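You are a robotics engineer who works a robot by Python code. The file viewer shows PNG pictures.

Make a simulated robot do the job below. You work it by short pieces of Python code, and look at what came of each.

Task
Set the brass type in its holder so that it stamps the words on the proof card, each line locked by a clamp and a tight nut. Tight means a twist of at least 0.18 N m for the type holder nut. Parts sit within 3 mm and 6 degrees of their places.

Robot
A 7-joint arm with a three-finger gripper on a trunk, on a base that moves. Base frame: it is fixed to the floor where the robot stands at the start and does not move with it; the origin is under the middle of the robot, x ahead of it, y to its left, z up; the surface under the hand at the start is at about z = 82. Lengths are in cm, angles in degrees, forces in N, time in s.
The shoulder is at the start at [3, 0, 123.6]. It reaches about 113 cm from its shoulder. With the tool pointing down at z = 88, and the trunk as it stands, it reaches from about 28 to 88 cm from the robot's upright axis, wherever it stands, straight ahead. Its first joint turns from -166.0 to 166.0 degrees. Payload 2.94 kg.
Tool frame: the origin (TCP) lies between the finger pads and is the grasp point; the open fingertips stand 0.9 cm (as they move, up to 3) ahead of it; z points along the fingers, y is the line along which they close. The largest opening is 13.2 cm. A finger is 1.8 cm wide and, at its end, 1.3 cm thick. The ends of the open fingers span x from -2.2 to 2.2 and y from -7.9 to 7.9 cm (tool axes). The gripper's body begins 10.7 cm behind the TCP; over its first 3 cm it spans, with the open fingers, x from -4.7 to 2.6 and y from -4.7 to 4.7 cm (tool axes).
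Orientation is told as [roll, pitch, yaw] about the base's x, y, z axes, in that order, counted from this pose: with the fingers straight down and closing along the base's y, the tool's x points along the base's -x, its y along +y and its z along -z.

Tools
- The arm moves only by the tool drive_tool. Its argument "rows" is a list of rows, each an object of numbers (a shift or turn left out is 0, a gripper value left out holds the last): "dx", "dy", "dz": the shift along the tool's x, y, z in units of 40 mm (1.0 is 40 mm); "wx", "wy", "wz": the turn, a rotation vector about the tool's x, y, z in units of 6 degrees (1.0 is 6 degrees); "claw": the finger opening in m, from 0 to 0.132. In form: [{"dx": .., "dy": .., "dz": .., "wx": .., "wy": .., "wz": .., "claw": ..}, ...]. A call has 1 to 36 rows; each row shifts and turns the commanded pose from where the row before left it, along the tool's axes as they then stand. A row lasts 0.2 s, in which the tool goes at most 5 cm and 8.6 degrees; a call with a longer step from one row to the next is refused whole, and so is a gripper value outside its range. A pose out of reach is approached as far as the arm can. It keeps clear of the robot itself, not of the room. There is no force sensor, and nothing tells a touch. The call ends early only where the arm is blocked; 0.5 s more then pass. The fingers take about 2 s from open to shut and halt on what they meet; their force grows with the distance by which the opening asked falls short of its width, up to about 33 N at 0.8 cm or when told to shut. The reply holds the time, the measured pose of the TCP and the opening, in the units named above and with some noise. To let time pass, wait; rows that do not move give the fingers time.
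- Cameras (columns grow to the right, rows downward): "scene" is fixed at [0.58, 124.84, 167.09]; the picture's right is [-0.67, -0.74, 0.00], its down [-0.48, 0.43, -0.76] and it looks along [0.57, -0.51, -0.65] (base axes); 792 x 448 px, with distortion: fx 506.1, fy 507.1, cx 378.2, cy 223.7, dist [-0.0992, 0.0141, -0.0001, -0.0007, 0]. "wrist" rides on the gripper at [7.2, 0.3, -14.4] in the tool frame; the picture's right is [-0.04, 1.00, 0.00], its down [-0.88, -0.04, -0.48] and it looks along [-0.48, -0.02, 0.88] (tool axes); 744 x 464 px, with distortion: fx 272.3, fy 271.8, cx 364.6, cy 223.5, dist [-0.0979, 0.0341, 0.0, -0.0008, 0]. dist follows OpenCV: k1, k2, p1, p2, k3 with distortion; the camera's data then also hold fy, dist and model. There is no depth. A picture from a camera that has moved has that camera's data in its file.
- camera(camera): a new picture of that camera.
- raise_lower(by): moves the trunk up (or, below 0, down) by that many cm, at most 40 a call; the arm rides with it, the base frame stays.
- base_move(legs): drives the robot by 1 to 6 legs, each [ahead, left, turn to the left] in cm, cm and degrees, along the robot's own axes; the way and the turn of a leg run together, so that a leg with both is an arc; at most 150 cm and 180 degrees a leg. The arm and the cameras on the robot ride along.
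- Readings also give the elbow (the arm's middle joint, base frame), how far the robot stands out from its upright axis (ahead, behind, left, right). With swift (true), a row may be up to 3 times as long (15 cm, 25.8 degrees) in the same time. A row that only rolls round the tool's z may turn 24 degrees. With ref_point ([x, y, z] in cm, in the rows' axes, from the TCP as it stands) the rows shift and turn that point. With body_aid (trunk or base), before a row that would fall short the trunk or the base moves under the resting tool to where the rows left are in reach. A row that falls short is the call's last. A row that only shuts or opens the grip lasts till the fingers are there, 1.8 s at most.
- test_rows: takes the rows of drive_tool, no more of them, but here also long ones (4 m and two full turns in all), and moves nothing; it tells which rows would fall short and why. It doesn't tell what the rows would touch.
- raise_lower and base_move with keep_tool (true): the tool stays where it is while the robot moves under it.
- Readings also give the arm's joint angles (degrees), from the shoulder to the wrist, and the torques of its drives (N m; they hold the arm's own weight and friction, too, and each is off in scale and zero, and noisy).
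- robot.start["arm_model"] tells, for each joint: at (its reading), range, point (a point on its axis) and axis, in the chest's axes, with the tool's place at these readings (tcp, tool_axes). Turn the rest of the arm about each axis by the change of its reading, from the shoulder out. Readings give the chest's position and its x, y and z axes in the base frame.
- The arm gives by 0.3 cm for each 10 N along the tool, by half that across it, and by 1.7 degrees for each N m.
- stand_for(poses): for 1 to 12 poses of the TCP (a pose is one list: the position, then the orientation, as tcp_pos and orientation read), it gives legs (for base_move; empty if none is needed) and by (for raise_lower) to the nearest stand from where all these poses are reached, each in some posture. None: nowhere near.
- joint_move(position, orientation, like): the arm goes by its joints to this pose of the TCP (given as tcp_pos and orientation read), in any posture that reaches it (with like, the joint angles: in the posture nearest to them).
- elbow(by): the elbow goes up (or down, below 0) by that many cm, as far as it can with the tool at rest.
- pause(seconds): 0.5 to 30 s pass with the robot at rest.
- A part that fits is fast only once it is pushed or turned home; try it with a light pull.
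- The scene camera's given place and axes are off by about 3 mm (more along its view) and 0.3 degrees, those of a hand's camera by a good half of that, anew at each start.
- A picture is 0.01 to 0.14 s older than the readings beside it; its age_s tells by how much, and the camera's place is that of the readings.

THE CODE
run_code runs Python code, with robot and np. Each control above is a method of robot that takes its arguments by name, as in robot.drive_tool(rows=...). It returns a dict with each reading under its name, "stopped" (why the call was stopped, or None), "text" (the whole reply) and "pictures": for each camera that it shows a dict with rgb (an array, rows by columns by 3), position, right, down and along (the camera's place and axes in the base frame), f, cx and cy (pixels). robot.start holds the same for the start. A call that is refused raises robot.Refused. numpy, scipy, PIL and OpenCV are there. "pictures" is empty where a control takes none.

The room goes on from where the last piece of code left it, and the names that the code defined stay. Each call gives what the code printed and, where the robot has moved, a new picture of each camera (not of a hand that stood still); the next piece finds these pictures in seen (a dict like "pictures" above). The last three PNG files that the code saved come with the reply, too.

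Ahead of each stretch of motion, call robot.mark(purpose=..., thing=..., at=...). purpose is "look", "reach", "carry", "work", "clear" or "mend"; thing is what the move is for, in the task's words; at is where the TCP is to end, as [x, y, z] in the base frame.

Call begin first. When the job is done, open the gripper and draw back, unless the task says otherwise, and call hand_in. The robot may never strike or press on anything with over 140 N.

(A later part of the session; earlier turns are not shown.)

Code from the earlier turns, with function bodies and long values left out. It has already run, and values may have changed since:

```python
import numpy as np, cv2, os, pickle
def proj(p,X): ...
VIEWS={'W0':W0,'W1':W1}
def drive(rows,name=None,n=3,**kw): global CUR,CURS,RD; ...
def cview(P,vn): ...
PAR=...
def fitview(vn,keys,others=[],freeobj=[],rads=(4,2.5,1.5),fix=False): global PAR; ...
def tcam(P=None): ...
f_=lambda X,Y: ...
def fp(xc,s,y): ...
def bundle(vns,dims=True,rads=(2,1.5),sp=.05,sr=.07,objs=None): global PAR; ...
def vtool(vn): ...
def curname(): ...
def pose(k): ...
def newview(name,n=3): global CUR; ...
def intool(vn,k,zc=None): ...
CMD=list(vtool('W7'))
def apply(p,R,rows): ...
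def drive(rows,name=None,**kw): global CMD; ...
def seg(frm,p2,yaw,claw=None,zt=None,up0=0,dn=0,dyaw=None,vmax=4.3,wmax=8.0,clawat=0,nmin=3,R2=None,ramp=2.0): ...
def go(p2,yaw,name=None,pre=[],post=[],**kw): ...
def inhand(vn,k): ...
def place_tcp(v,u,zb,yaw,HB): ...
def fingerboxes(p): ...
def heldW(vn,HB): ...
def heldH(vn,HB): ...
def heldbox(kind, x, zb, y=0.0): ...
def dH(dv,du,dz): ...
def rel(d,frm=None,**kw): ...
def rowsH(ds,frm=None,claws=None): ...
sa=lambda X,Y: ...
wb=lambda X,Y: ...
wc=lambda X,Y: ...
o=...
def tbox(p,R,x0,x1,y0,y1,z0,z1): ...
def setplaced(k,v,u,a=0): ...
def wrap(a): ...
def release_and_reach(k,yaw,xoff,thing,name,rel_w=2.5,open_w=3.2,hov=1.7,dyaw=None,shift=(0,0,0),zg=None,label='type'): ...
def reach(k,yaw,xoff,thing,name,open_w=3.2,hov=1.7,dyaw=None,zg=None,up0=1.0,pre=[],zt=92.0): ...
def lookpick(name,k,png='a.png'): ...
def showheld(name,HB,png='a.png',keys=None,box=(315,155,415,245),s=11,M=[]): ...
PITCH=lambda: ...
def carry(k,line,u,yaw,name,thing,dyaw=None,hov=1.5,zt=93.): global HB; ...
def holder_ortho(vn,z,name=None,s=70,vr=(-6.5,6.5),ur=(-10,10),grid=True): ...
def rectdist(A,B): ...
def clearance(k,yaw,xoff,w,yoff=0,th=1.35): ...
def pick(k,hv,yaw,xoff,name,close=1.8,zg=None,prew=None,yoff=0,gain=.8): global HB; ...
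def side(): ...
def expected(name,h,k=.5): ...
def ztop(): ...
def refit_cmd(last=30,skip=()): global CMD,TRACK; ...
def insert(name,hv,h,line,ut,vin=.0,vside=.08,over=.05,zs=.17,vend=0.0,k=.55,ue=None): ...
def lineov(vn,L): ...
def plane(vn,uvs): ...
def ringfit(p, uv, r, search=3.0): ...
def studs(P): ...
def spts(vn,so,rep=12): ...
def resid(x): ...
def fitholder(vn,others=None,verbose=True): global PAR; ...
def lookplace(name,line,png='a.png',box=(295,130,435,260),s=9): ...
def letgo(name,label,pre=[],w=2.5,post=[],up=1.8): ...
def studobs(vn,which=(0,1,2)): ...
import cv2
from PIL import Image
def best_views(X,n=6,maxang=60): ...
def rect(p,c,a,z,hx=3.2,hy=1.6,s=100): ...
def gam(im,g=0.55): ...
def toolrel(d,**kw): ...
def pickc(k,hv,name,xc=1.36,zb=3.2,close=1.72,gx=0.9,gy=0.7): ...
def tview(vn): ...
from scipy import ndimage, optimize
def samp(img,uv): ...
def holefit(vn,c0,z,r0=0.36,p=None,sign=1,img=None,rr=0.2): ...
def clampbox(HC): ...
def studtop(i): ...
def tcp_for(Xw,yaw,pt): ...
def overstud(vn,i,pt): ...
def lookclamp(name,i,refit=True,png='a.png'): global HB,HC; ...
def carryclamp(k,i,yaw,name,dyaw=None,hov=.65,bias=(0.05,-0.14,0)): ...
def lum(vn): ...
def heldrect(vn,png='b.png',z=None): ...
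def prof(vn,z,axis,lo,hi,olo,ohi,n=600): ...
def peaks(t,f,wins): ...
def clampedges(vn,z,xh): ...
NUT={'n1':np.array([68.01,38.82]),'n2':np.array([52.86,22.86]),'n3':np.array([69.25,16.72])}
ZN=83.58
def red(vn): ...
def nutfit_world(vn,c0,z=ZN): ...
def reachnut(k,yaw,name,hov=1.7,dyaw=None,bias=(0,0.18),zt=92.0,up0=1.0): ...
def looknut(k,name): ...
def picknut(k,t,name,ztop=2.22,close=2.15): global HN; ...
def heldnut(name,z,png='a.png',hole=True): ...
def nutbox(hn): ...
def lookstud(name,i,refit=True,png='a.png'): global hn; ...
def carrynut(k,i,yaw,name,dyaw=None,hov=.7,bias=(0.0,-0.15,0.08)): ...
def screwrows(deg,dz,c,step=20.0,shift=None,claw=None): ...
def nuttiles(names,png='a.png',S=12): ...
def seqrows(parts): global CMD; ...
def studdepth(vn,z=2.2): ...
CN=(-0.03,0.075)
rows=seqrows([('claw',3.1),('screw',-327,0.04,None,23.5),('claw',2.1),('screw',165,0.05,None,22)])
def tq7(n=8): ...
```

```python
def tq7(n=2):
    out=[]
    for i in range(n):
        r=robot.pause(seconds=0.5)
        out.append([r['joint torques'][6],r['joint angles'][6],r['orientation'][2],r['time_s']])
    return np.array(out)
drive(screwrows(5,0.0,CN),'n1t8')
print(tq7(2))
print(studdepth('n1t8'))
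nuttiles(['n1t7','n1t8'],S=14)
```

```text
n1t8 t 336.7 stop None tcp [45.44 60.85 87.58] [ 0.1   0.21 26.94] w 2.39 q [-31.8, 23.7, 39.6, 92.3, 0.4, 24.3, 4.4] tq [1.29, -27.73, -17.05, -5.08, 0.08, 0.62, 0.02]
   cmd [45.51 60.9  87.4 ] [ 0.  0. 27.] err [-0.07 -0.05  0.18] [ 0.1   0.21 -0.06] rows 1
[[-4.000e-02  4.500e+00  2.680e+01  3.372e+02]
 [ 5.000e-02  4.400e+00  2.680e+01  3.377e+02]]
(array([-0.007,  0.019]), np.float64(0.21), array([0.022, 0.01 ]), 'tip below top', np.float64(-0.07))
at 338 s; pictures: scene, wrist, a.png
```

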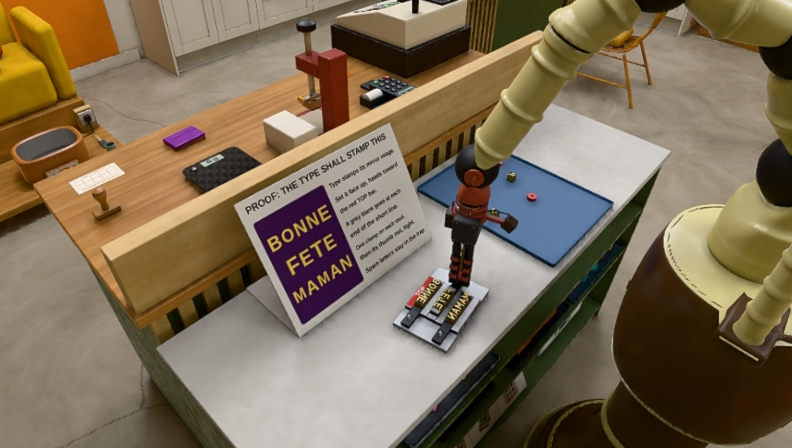

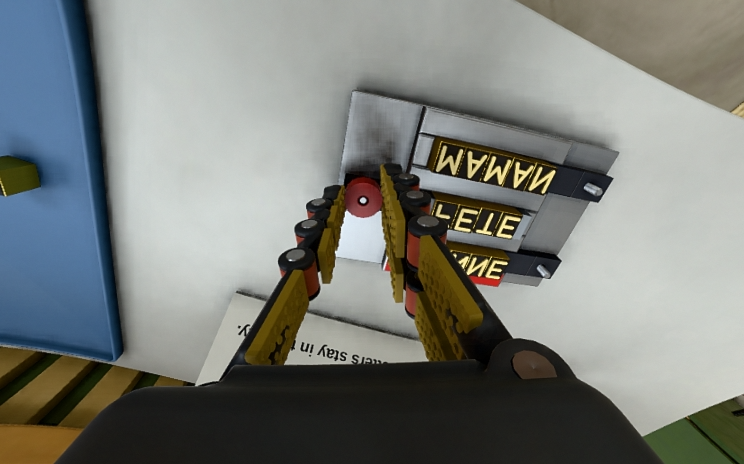

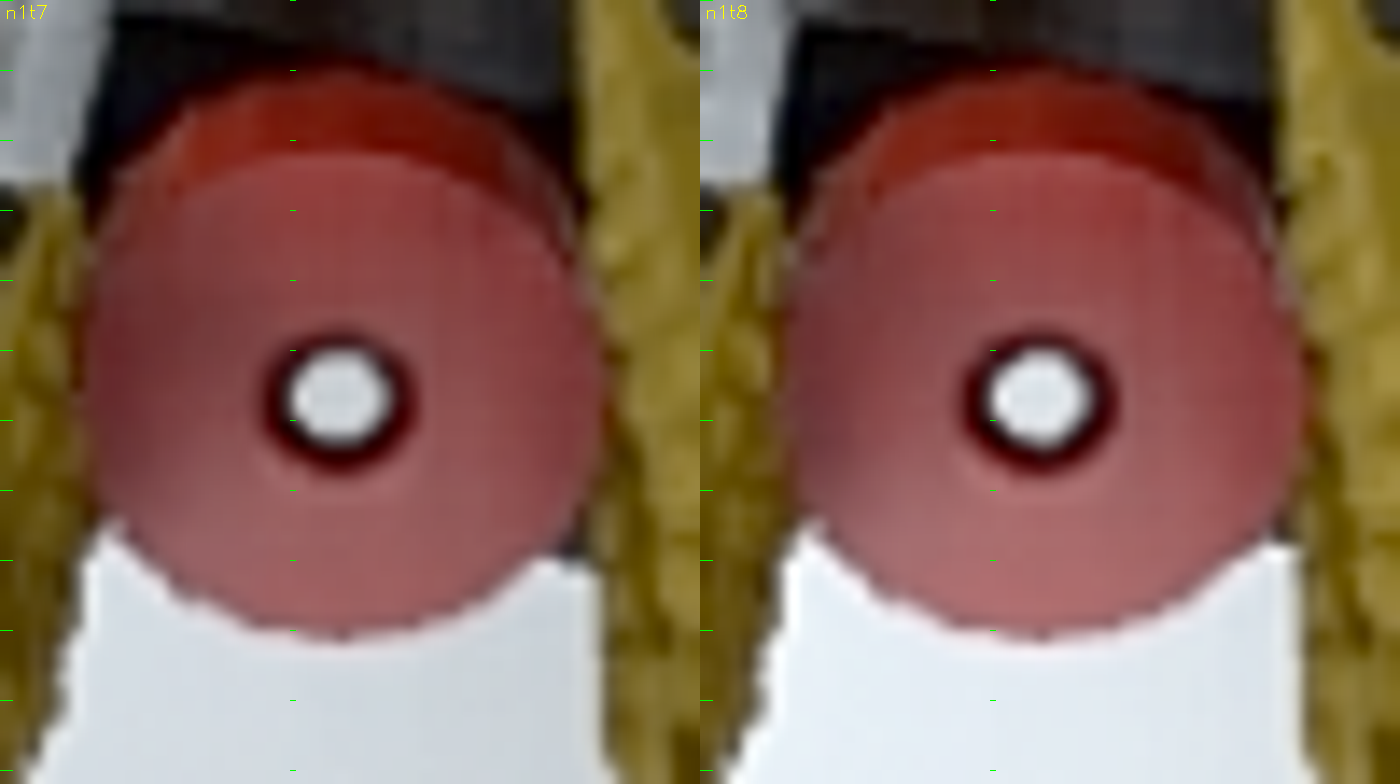

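```python
CN=(-0.02,0.05)
drive(screwrows(80,0.02,CN,shift=(-0.015,0.025,0)),'n1t9')
print(studdepth('n1t9'))
if RD['joint torques'][6]<0.12:
    drive(screwrows(77,0.02,CN),'n1t10')
    print(studdepth('n1t10'))
    nuttiles(['n1t8','n1t9','n1t10'],S=10)
```

```text
n1t9 t 339.0 stop None tcp [45.4  60.83 87.51] [  0.19   0.23 -53.23] w 2.39 q [-31.7, 23.6, 39.7, 92.5, 0.7, 23.7, 84.2] tq [0.99, -27.26, -17.14, -5.12, 0.17, 0.68, -0.01]
   cmd [45.44 60.96 87.38] [  0.   0. -53.] err [-0.04 -0.13  0.13] [ 0.19  0.23 -0.23] rows 5
(array([-0.018,  0.022]), np.float64(0.207), array([0.024, 0.005]), 'tip below top', np.float64(-0.1))
n1t10 t 340.4 stop None tcp [45.4  60.83 87.66] [-4.0000e-02 -2.6000e-01 -1.3025e+02] w 2.39 q [-31.9, 23.9, 39.5, 92.1, 0.0, 24.4, 162.1] tq [0.02, -27.82, -18.64, -7.08, 0.06, -0.03, -0.02]
   cmd [45.46 61.03 87.36] [   0.    0. -130.] err [-0.06 -0.19  0.3 ] [-0.04 -0.26 -0.25] rows 5
(array([-0.022,  0.019]), np.float64(0.206), array([ 0.041, -0.002]), 'tip below top', np.float64(-0.15))
at 340 s; pictures: scene, wrist, a.png
```

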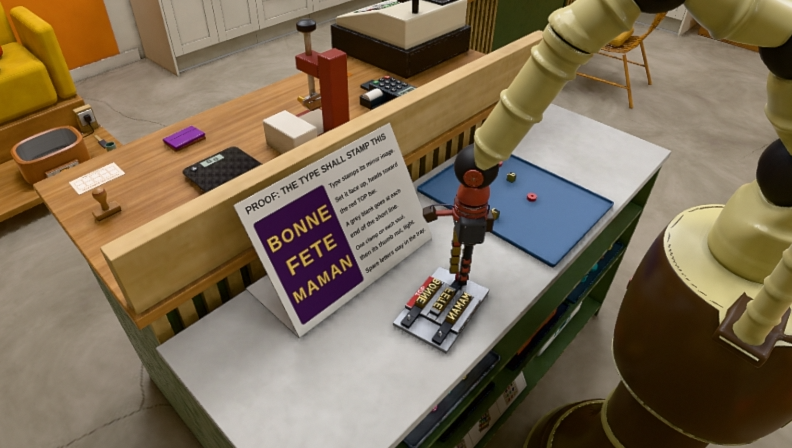

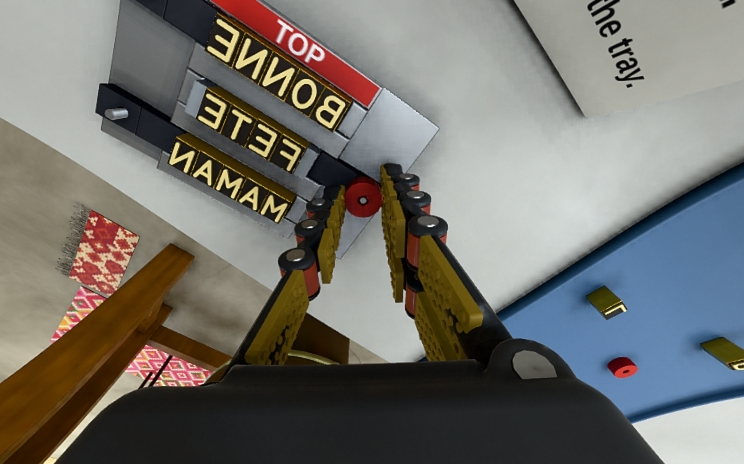

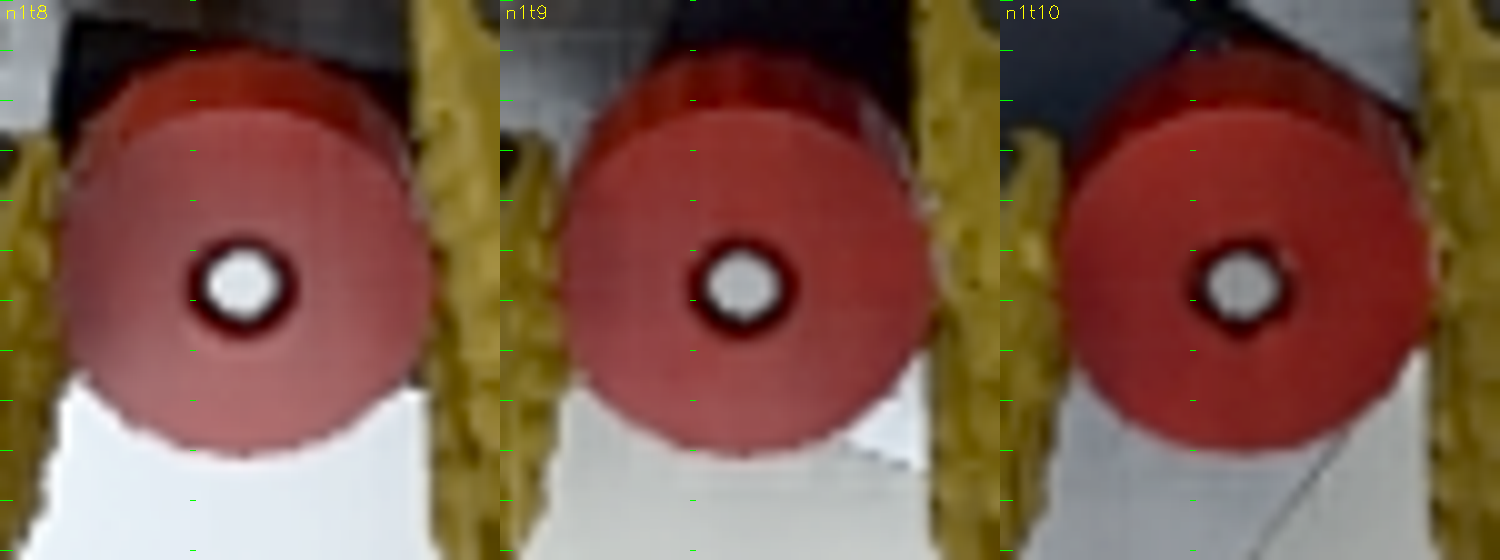

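```python
rows=seqrows([('claw',3.1),('screw',-327,0.0,None,23.5),('claw',2.1),('screw',120,0.02,None,22)])
drive(rows,'n1u1'); print(studdepth('n1u1')); done=120; k=1
while RD['joint torques'][6]<0.1 and done<320:
    a=min(104,327-done); k+=1
    drive(screwrows(a,0.02,CN),'n1u%d'%k); done+=a; print(studdepth('n1u%d'%k))
print(done)
nuttiles(['n1u%d'%j for j in range(1,k+1)],S=10)
```

```text
n1u1 t 347.1 stop None tcp [45.49 60.89 87.49] [ 0.15  0.14 76.49] w 2.44 q [-31.9, 23.7, 40.0, 91.8, -0.2, 24.4, -44.5] tq [-2.32, -28.92, -20.01, -7.87, 0.68, -0.06, 0.0]
   cmd [45.53 60.95 87.34] [ 0.  0. 77.] err [-0.04 -0.05  0.15] [ 0.15  0.14 -0.51] rows 24
(array([-0.067,  0.074]), np.float64(0.206), array([-0.078,  0.185]), 'tip below top', np.float64(0.02))
n1u2 t 348.9 stop None tcp [45.43 60.73 87.55] [-1.600e-01  2.000e-02 -2.686e+01] w 2.44 q [-31.9, 23.4, 40.2, 91.9, -0.2, 24.3, 58.9] tq [0.34, -27.49, -18.09, -6.35, 0.31, 0.03, -0.05]
   cmd [45.45 60.94 87.32] [  0.   0. -27.] err [-0.02 -0.21  0.22] [-0.16  0.02  0.14] rows 7
(array([0.039, 0.089]), np.float64(0.206), array([0.114, 0.081]), 'tip below top', np.float64(-0.17))
n1u3 t 350.6 stop None tcp [45.29 60.96 87.53] [  -0.16   -0.45 -129.93] w 2.44 q [-31.9, 23.7, 40.2, 91.4, 0.3, 25.1, 161.4] tq [-0.07, -27.16, -18.83, -7.85, 0.18, -0.69, 0.03]
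   cmd [45.46 61.03 87.3 ] [   0.    0. -130.] err [-0.17 -0.07  0.22] [-0.16 -0.45  0.07] rows 7
(array([-0.002,  0.092]), np.float64(0.204), array([0.091, 0.103]), 'tip below top', np.float64(-0.21))
327
at 351 s; pictures: scene, wrist, a.png
```

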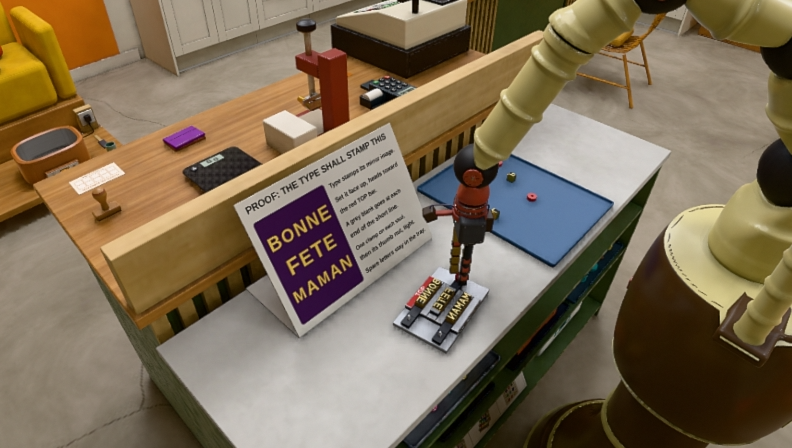

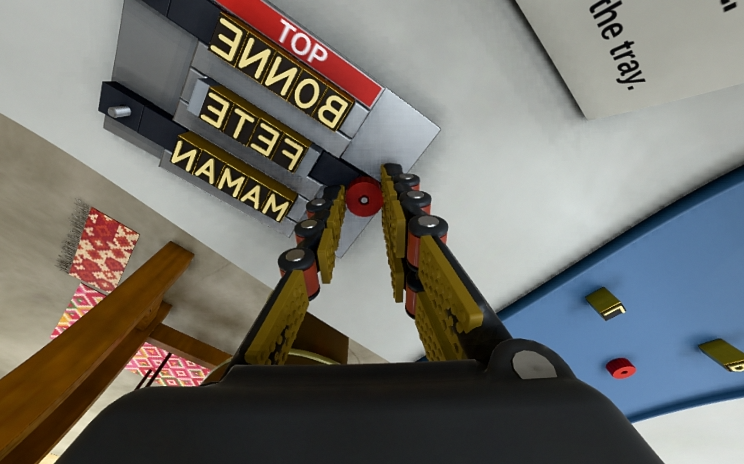

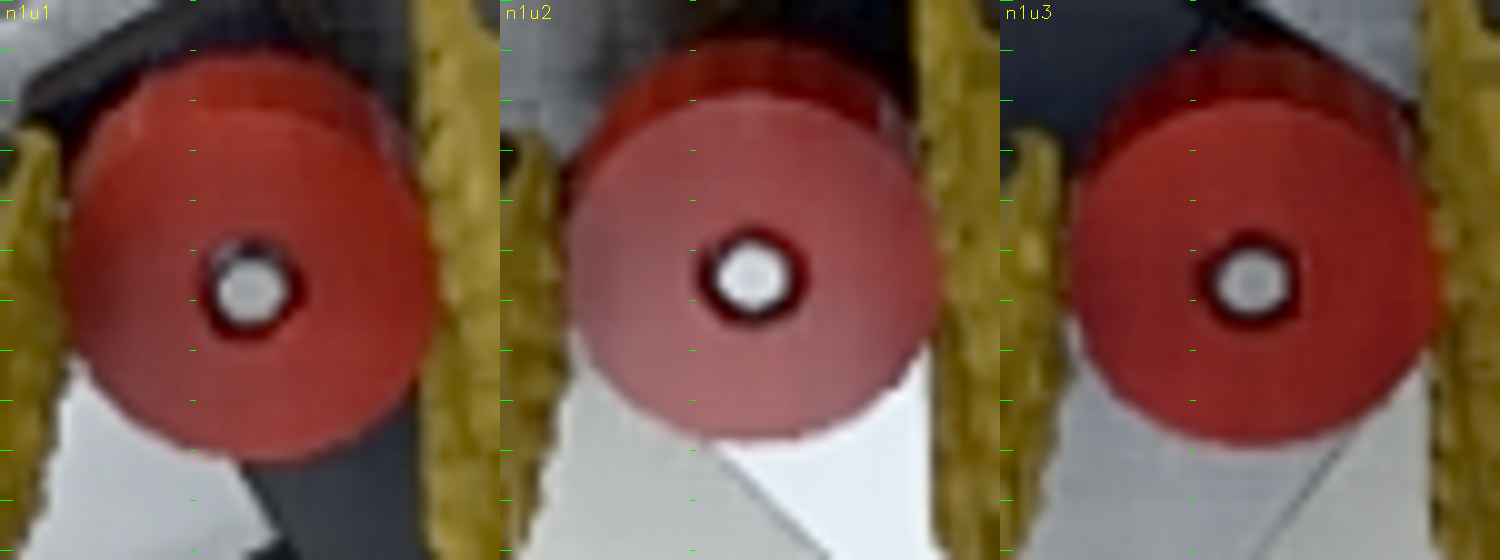

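```python
def unwrap_side(vn,c,ztop,r=1.28,th=(-70,70),n=560,m=60):
    img=np.asarray(VIEWS[vn]['rgb'],float); T=np.radians(np.linspace(th[0],th[1],n)); Z=np.linspace(ztop-0.2,ztop+1.2,m)
    TT,ZZ=np.meshgrid(T,Z); X=np.stack([c[0]+r*np.cos(TT),c[1]+r*np.sin(TT),ZZ],-1).reshape(-1,3); uv=proj(tcam(),X)
    return np.stack([samp(img[...,k],uv).reshape(m,n) for k in range(3)],-1)
T=[]
for vn in ['n1t3','n1t5','n1t7','n1t8','n1t9','n1t10','n1u1','n1u2','n1u3']:
    c=studdepth(vn)[2]
    if vn=='n1u1': c=(0.0,0.07)
    u=unwrap_side(vn,c,2.2); g=u.sum(-1); hp=g-ndimage.gaussian_filter1d(g,25,axis=1)
    a=np.clip(128+hp*9,0,255).astype(np.uint8); a=np.dstack([a]*3)
    im=np.hstack([gam(np.clip(u,0,255),.6),a]).copy(); cv2.putText(im,vn,(2,12),0,.45,(0,255,0)); T.append(im)
Image.fromarray(np.vstack(T)).resize((1400,900)).save('a.png')
im=rect(cview(PAR,'c1g'),NUT['n2'],0,ZN,hx=1.7,hy=1.7,s=200); im2=rect(cview(PAR,'N1g'),NUT['n2']+[-.2,-.1],0,ZN,hx=1.7,hy=1.7,s=200)
Image.fromarray(gam(np.hstack([im,im2]),.6)).save('b.png')
```

```text
at 351 s; pictures: a.png, b.png
```

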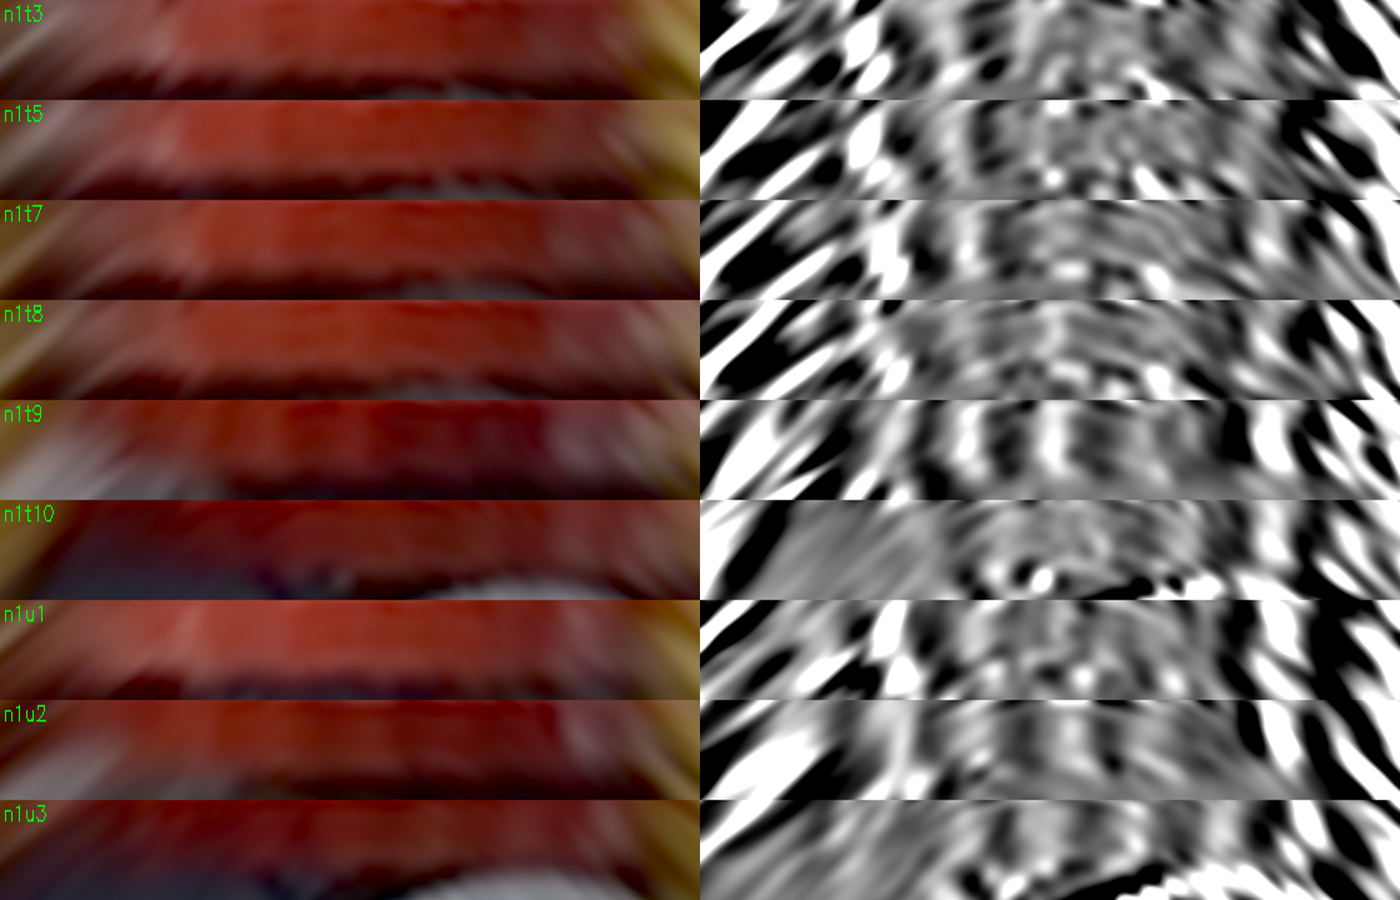

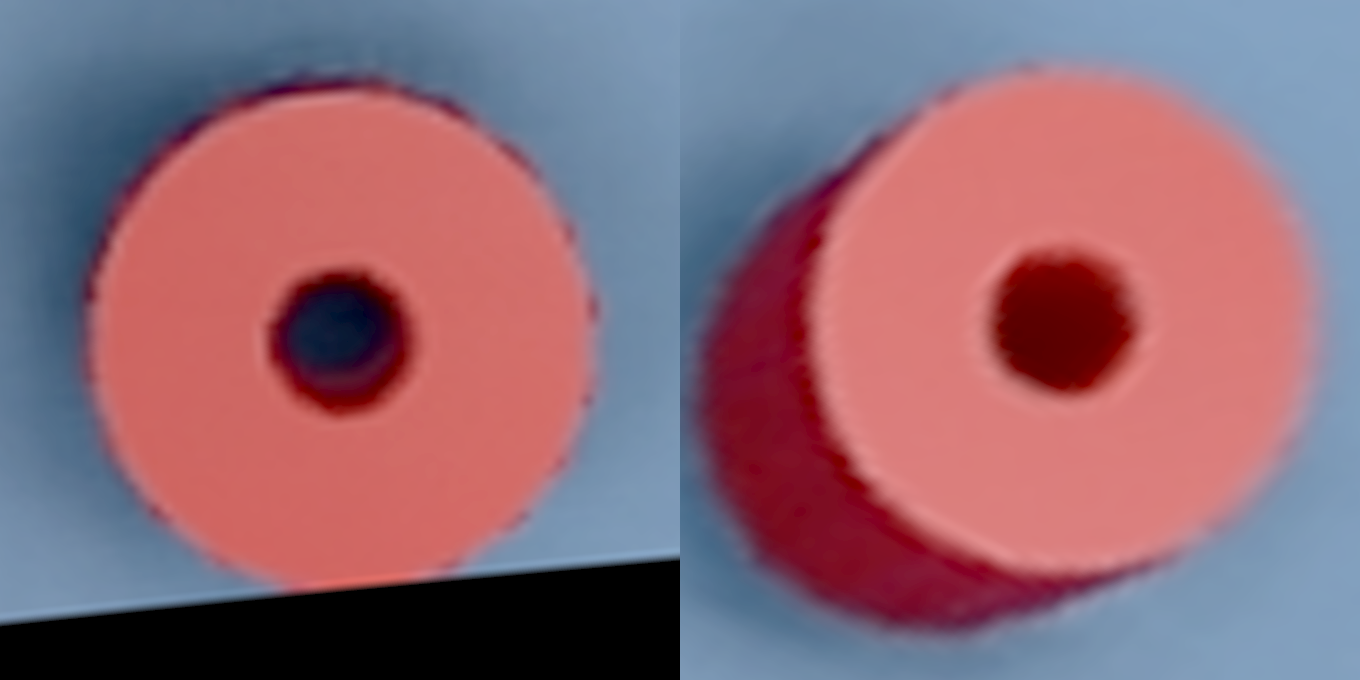

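```python
CN=(-0.0,0.07)
rows=[{'claw':0.016}]+screwrows(6,0.0,CN)
drive(rows,'n1v1'); print(RD['joint torques'])
print(studdepth('n1v1'))
def knurl(names,png='a.png',cs={}):
    T=[]
    for vn in names:
        c=cs.get(vn,None)
        if c is None: c=studdepth(vn)[2]
        u=unwrap_side(vn,c,2.2); g=u.sum(-1); hp=g-ndimage.gaussian_filter1d(g,25,axis=1)
        a=np.clip(128+hp*9,0,255).astype(np.uint8); a=np.dstack([a]*3)
        im=np.hstack([gam(np.clip(u,0,255),.6),a]).copy(); cv2.putText(im,vn,(2,12),0,.45,(0,255,0)); T.append(im)
    Image.fromarray(np.vstack(T)).resize((1400,100*len(names))).save(png)
knurl(['n1u2','n1u3','n1v1'])
nuttiles(['n1u3','n1v1'],png='b.png',S=12)
```

```text
n1v1 t 351.8 stop None tcp [45.49 61.01 87.57] [  -0.14   -0.38 -135.7 ] w 2.44 q [-31.9, 23.6, 40.2, 91.4, 0.2, 24.9, 167.3] tq [0.07, -27.09, -18.4, -7.19, 0.05, -0.4, 0.04]
   cmd [45.47 61.03 87.3 ] [   0.    0. -136.] err [ 0.02 -0.02  0.26] [-0.14 -0.38  0.3 ] rows 2
[0.07, -27.09, -18.4, -7.19, 0.05, -0.4, 0.04]
(array([-0.039,  0.085]), np.float64(0.203), array([0.05 , 0.089]), 'tip below top', np.float64(-0.21))
at 352 s; pictures: scene, wrist, a.png, b.png
```

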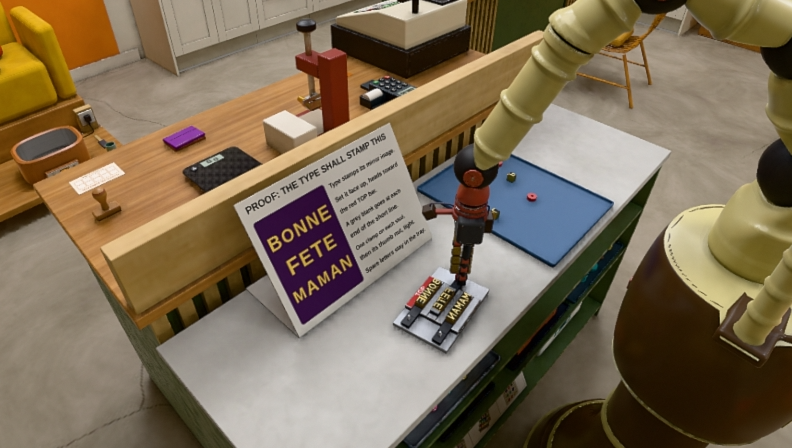

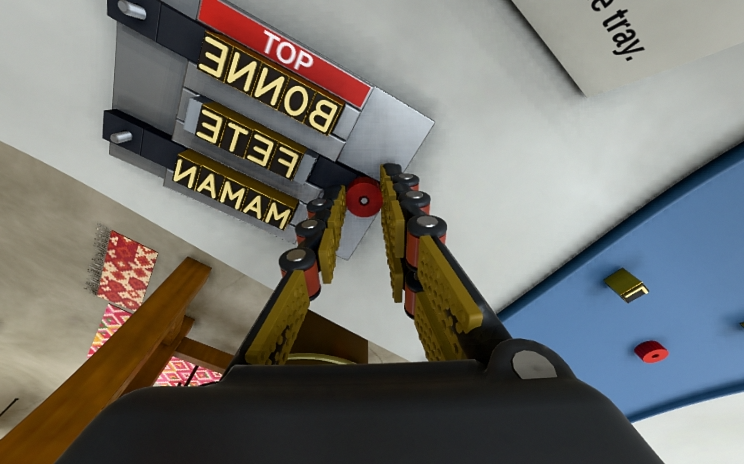

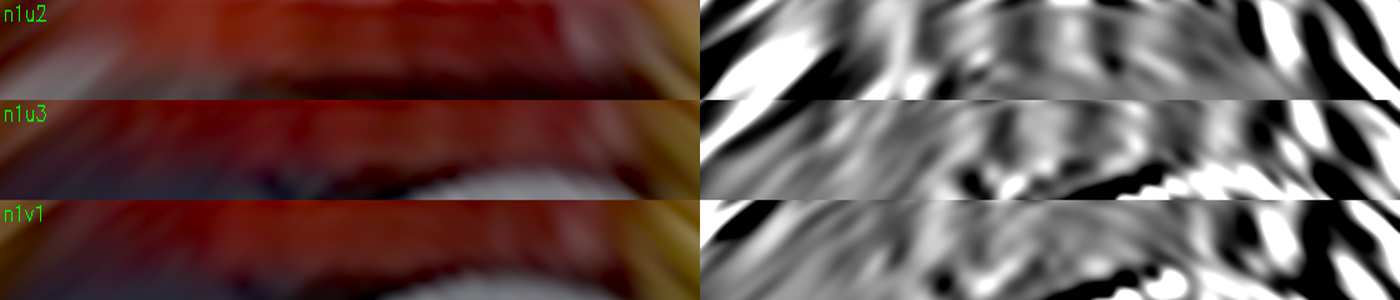

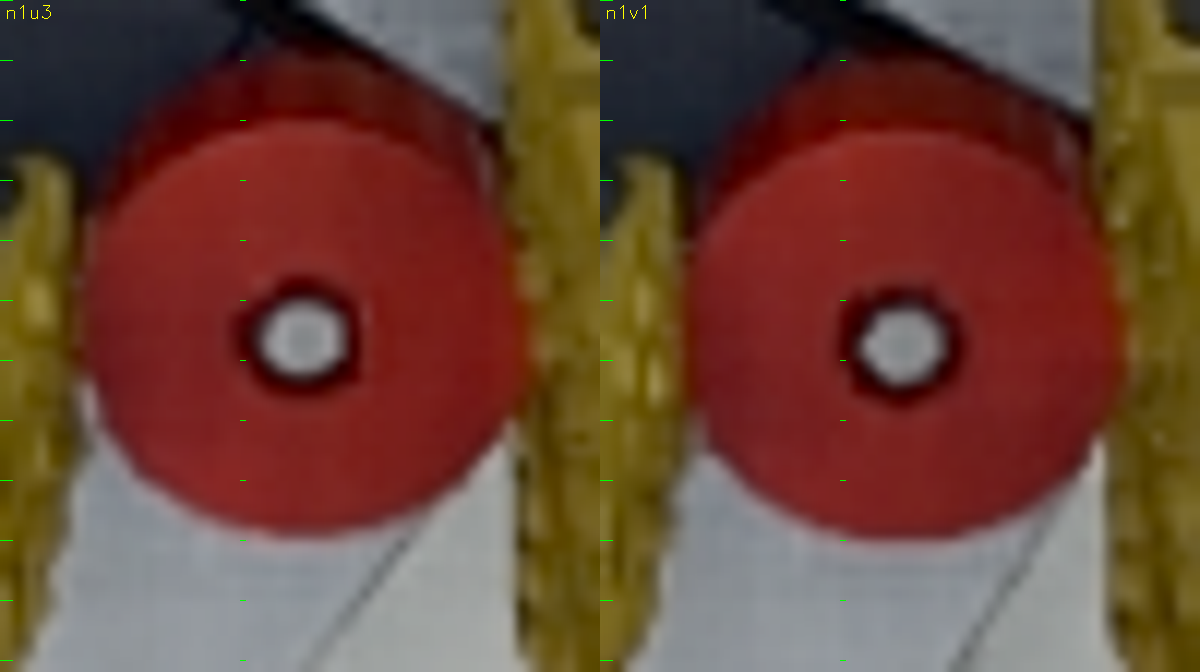

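```python
rows=seqrows([('claw',3.1),('screw',-163,0.0,None,23.5),('claw',0.0)])
drive(rows,'n1v2'); print(studdepth('n1v2'))
drive(screwrows(72,0.0,CN,step=24),'n1v3'); print(studdepth('n1v3'))
knurl(['n1u3','n1v1','n1v2','n1v3'])
nuttiles(['n1v2','n1v3'],png='b.png',S=12)
```

```text
n1v2 t 355.3 stop None tcp [45.49 60.9  87.63] [ 0.03  0.26 27.18] w 2.38 q [-31.8, 23.4, 40.6, 91.3, 0.0, 24.8, 4.6] tq [0.73, -28.03, -17.76, -5.99, 0.07, 0.07, 0.05]
   cmd [45.55 60.92 87.3 ] [ 0.  0. 27.] err [-0.06 -0.01  0.32] [0.03 0.26 0.18] rows 10
(array([0.073, 0.05 ]), np.float64(0.205), array([0.157, 0.051]), 'tip below top', np.float64(-0.2))
n1v3 t 356.5 stop None tcp [45.4  60.81 87.47] [ -0.47   0.1  -44.68] w 2.42 q [-31.8, 23.3, 40.6, 91.3, 0.1, 24.9, 76.4] tq [-1.15, -28.23, -18.83, -7.32, 0.37, -0.34, 0.05]
   cmd [45.47 60.93 87.3 ] [  0.   0. -45.] err [-0.07 -0.12  0.17] [-0.47  0.1   0.32] rows 3
(array([0.074, 0.086]), np.float64(0.204), array([0.157, 0.076]), 'tip below top', np.float64(-0.19))
at 356 s; pictures: scene, wrist, a.png, b.png
```

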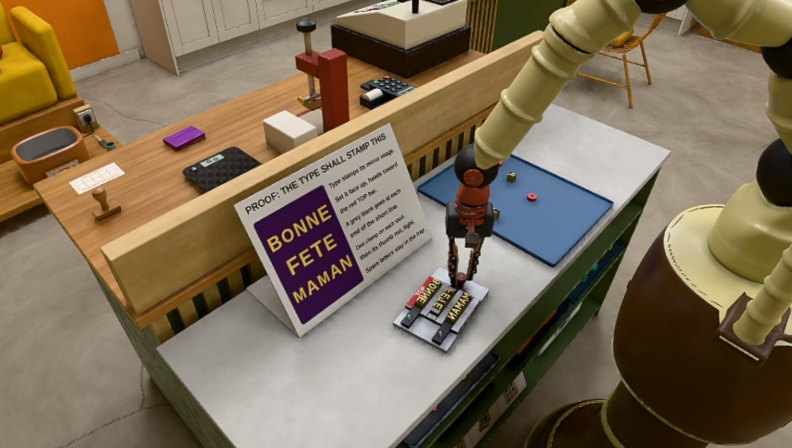

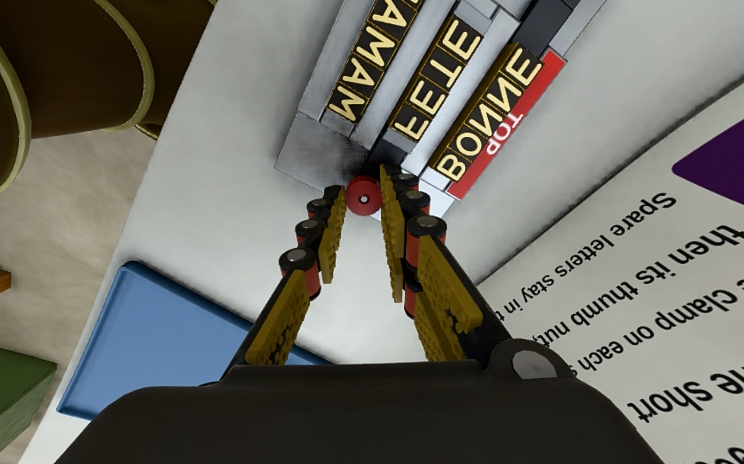

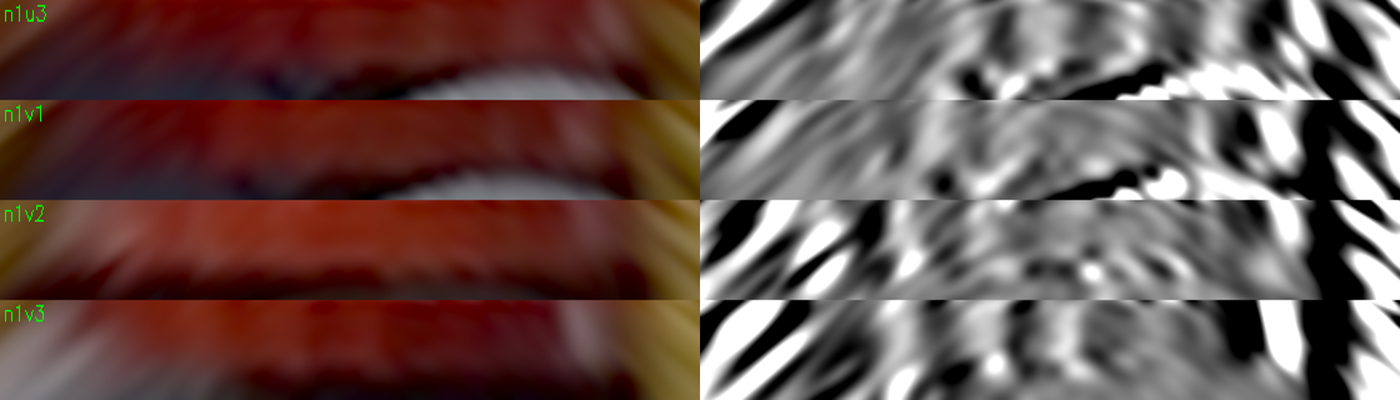

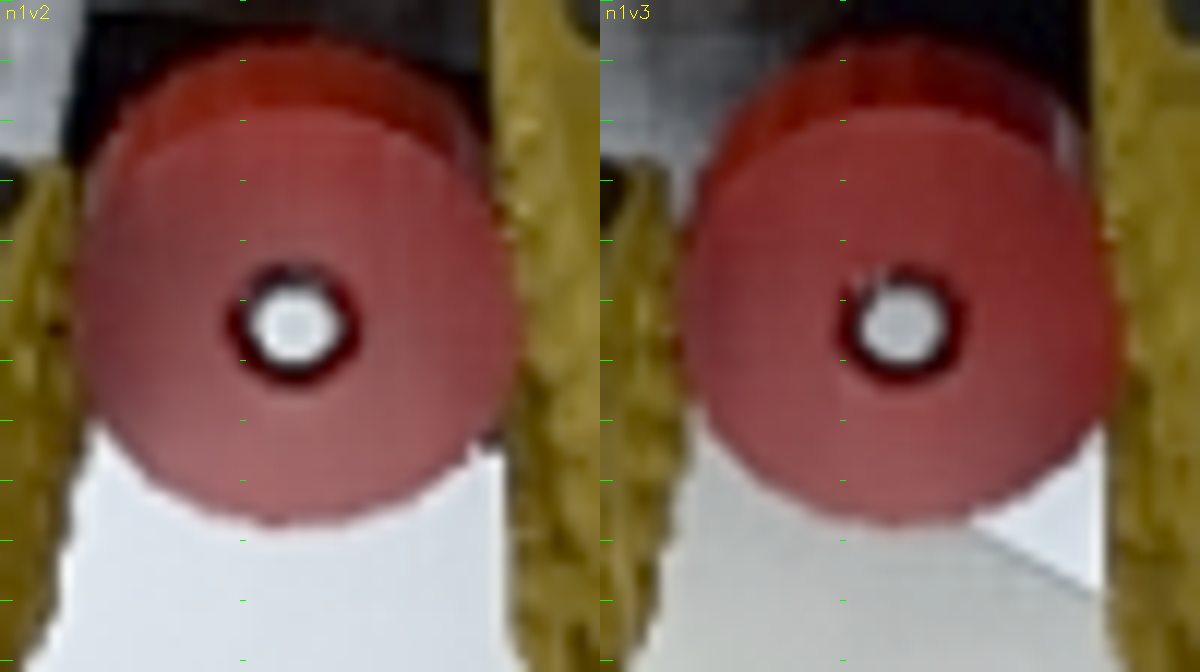

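```python
drive(rowsH([(0,0,-0.25),(0,0,-0.25)]),'n1v4'); print(studdepth('n1v4'))
nuttiles(['n1v3','n1v4'],png='b.png',S=12)
```

```text
n1v4 t 357.0 stop None tcp [45.39 60.81 87.47] [-4.700e-01  4.000e-02 -4.468e+01] w 2.42 q [-31.8, 23.6, 40.6, 91.0, 0.0, 25.1, 76.5] tq [-0.15, -22.71, -15.61, -6.71, 0.31, -1.0, -0.07]
   cmd [45.47 60.93 86.8 ] [  0.   0. -45.] err [-0.08 -0.12  0.66] [-0.47  0.04  0.32] rows 2
(array([0.072, 0.085]), np.float64(0.203), array([0.156, 0.076]), 'tip below top', np.float64(-0.2))
at 357 s; pictures: scene, wrist, b.png
```

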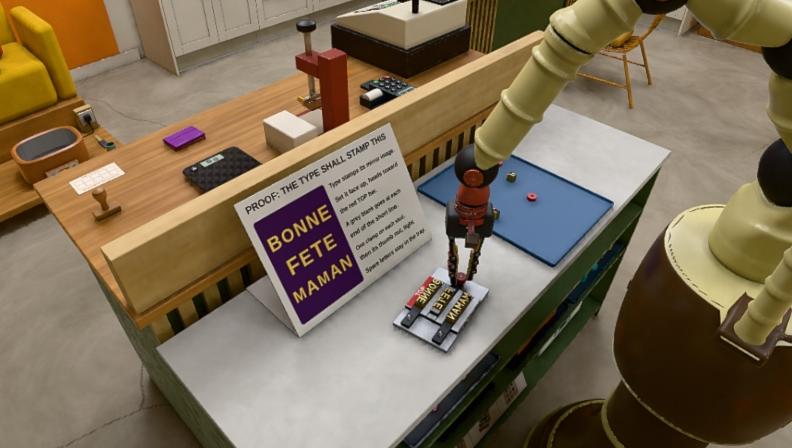

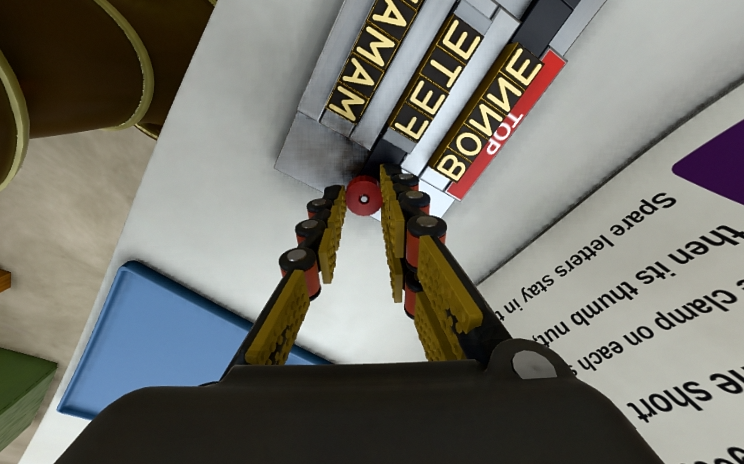

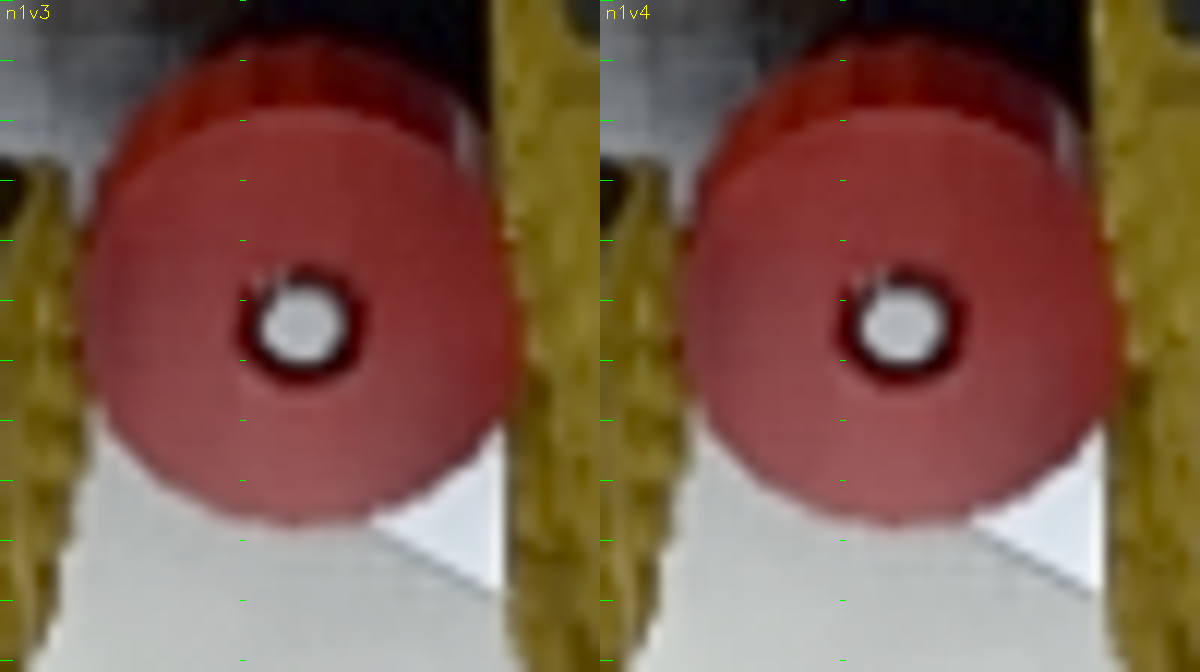

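```python
rows=rowsH([(0,0,0.55)])
keep=[CMD[0].copy(),CMD[1].copy()]; a=apply(CMD[0],CMD[1],rows); CMD[0],CMD[1]=a[0],a[1]
rows+=screwrows(27,0.0,CN,step=9); CMD[0],CMD[1]=keep
drive(rows,'n1v5'); print(studdepth('n1v5'))
knurl(['n1v3','n1v4','n1v5'])
nuttiles(['n1v4','n1v5'],png='b.png',S=12)
```

```text
n1v5 t 358.2 stop None tcp [45.37 61.06 87.63] [ -0.16  -0.26 -71.8 ] w 2.42 q [-31.9, 23.3, 40.6, 91.3, -0.1, 24.7, 103.7] tq [2.9, -28.06, -18.75, -7.38, 0.03, -0.3, 0.15]
   cmd [45.45 60.96 87.35] [  0.   0. -72.] err [-0.08  0.1   0.28] [-0.16 -0.26  0.2 ] rows 4
(array([-0.087,  0.028]), np.float64(0.204), array([-0.002,  0.03 ]), 'tip below top', np.float64(-0.2))
at 358 s; pictures: scene, wrist, a.png, b.png
```

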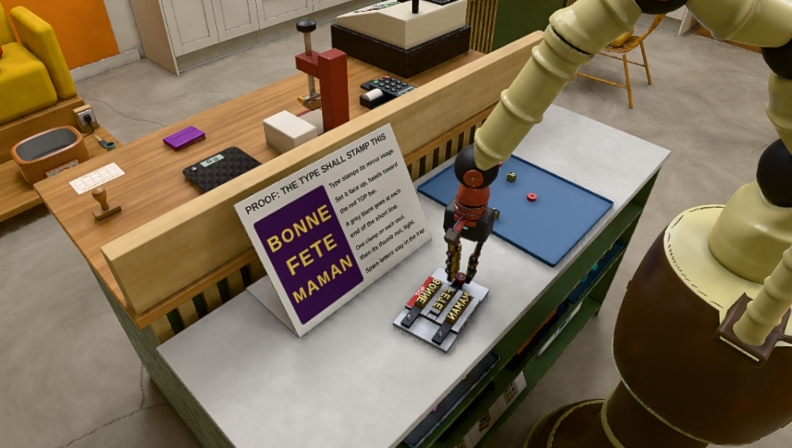

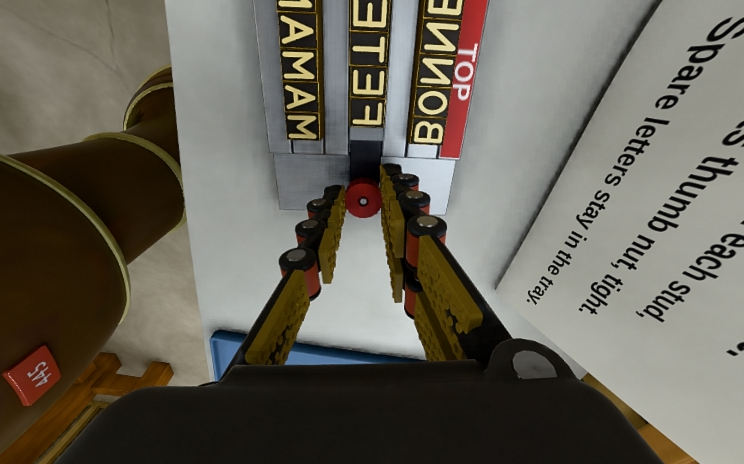

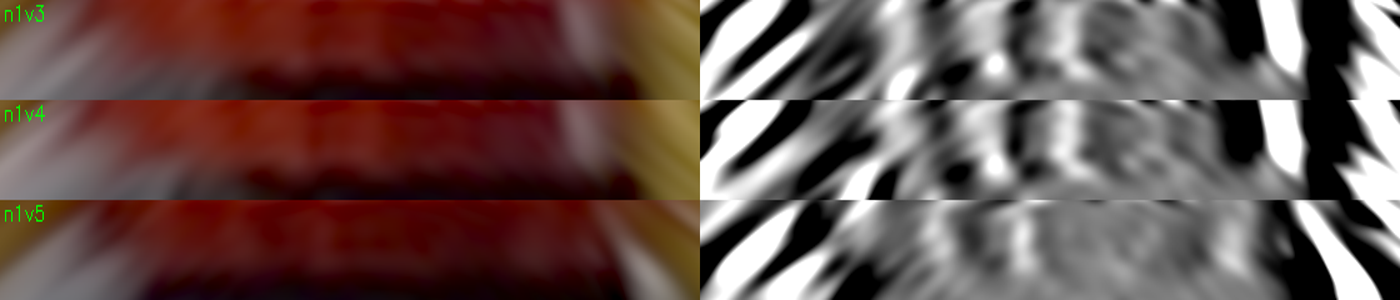

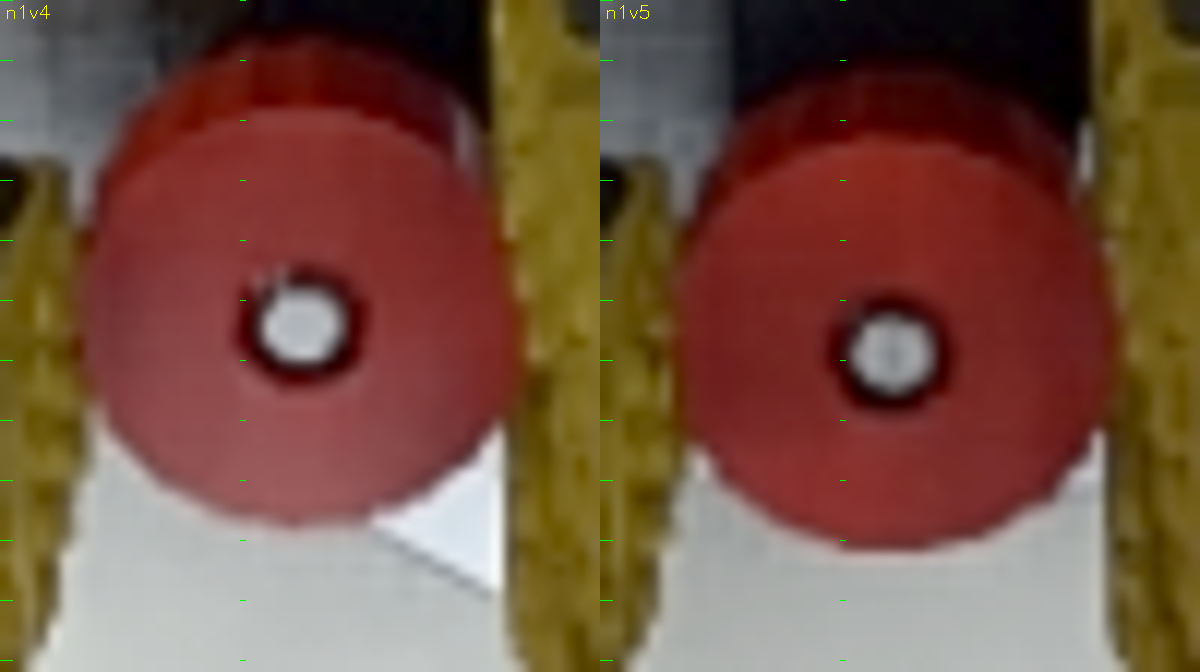

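```python
for j in range(3):
    drive([{'wz':0.7/6}],'n1w%d'%j); print('   ',studdepth('n1w%d'%j)[2])
    if RD['joint torques'][6]>0.3: break
```

```text
n1w0 t 358.8 stop None tcp [45.35 60.97 87.61] [ -0.08   0.3  -72.11] w 2.42 q [-31.7, 23.1, 40.7, 91.5, 0.8, 24.4, 103.2] tq [2.28, -27.97, -18.96, -6.95, -0.17, -0.07, 0.18]
   cmd [45.45 60.96 87.35] [  0.    0.  -72.7] err [-0.1   0.01  0.26] [-0.08  0.3   0.59] rows 1
    [-0.004  0.017]
n1w1 t 359.2 stop None tcp [45.4  61.07 87.64] [ 1.000e-02 -1.000e-01 -7.292e+01] w 2.42 q [-31.9, 23.1, 40.7, 91.5, 0.1, 24.4, 104.7] tq [2.85, -28.55, -18.67, -6.69, -0.14, -0.12, 0.25]
   cmd [45.45 60.96 87.35] [  0.    0.  -73.4] err [-0.06  0.11  0.29] [ 0.01 -0.1   0.48] rows 1
    [-0.     0.019]
n1w2 t 359.6 stop None tcp [45.38 60.95 87.7 ] [ -0.09   0.15 -73.59] w 2.42 q [-31.8, 23.1, 40.7, 91.5, 0.6, 24.4, 104.8] tq [3.26, -27.65, -18.83, -6.91, -0.01, 0.09, 0.31]
   cmd [45.45 60.96 87.35] [  0.    0.  -74.1] err [-0.07 -0.01  0.35] [-0.09  0.15  0.51] rows 1
    [-0.004  0.014]
at 360 s; pictures: scene, wrist
```

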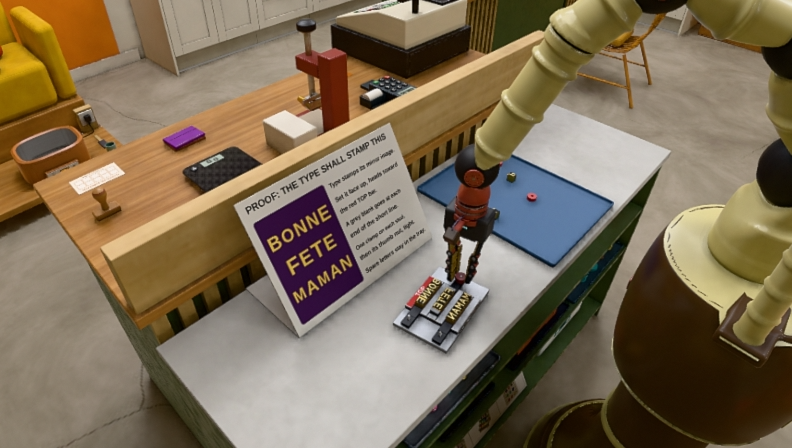

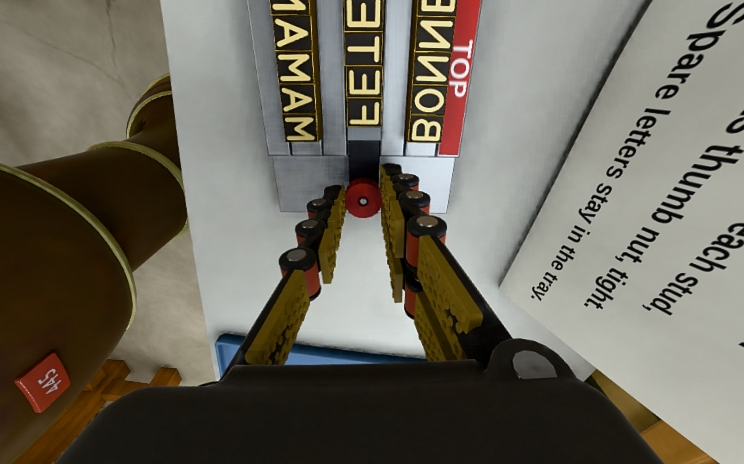

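```python
drive([{'wz':1.1/6}],'n1w3'); print('   ',studdepth('n1w3'))
knurl(['n1v4','n1v5','n1w0','n1w2','n1w3'])
```

```text
n1w3 t 360.0 stop None tcp [45.46 61.04 87.58] [ -0.08   0.31 -74.5 ] w 2.42 q [-31.7, 23.2, 40.7, 91.5, 1.0, 24.4, 105.3] tq [2.85, -27.55, -18.85, -7.01, 0.1, 0.09, 0.35]
   cmd [45.45 60.96 87.35] [  0.    0.  -75.2] err [0.01 0.08 0.23] [-0.08  0.31  0.7 ] rows 1
    (array([-0.09 ,  0.022]), np.float64(0.203), array([-0.009,  0.018]), 'tip below top', np.float64(-0.18))
at 360 s; pictures: scene, wrist, a.png
```

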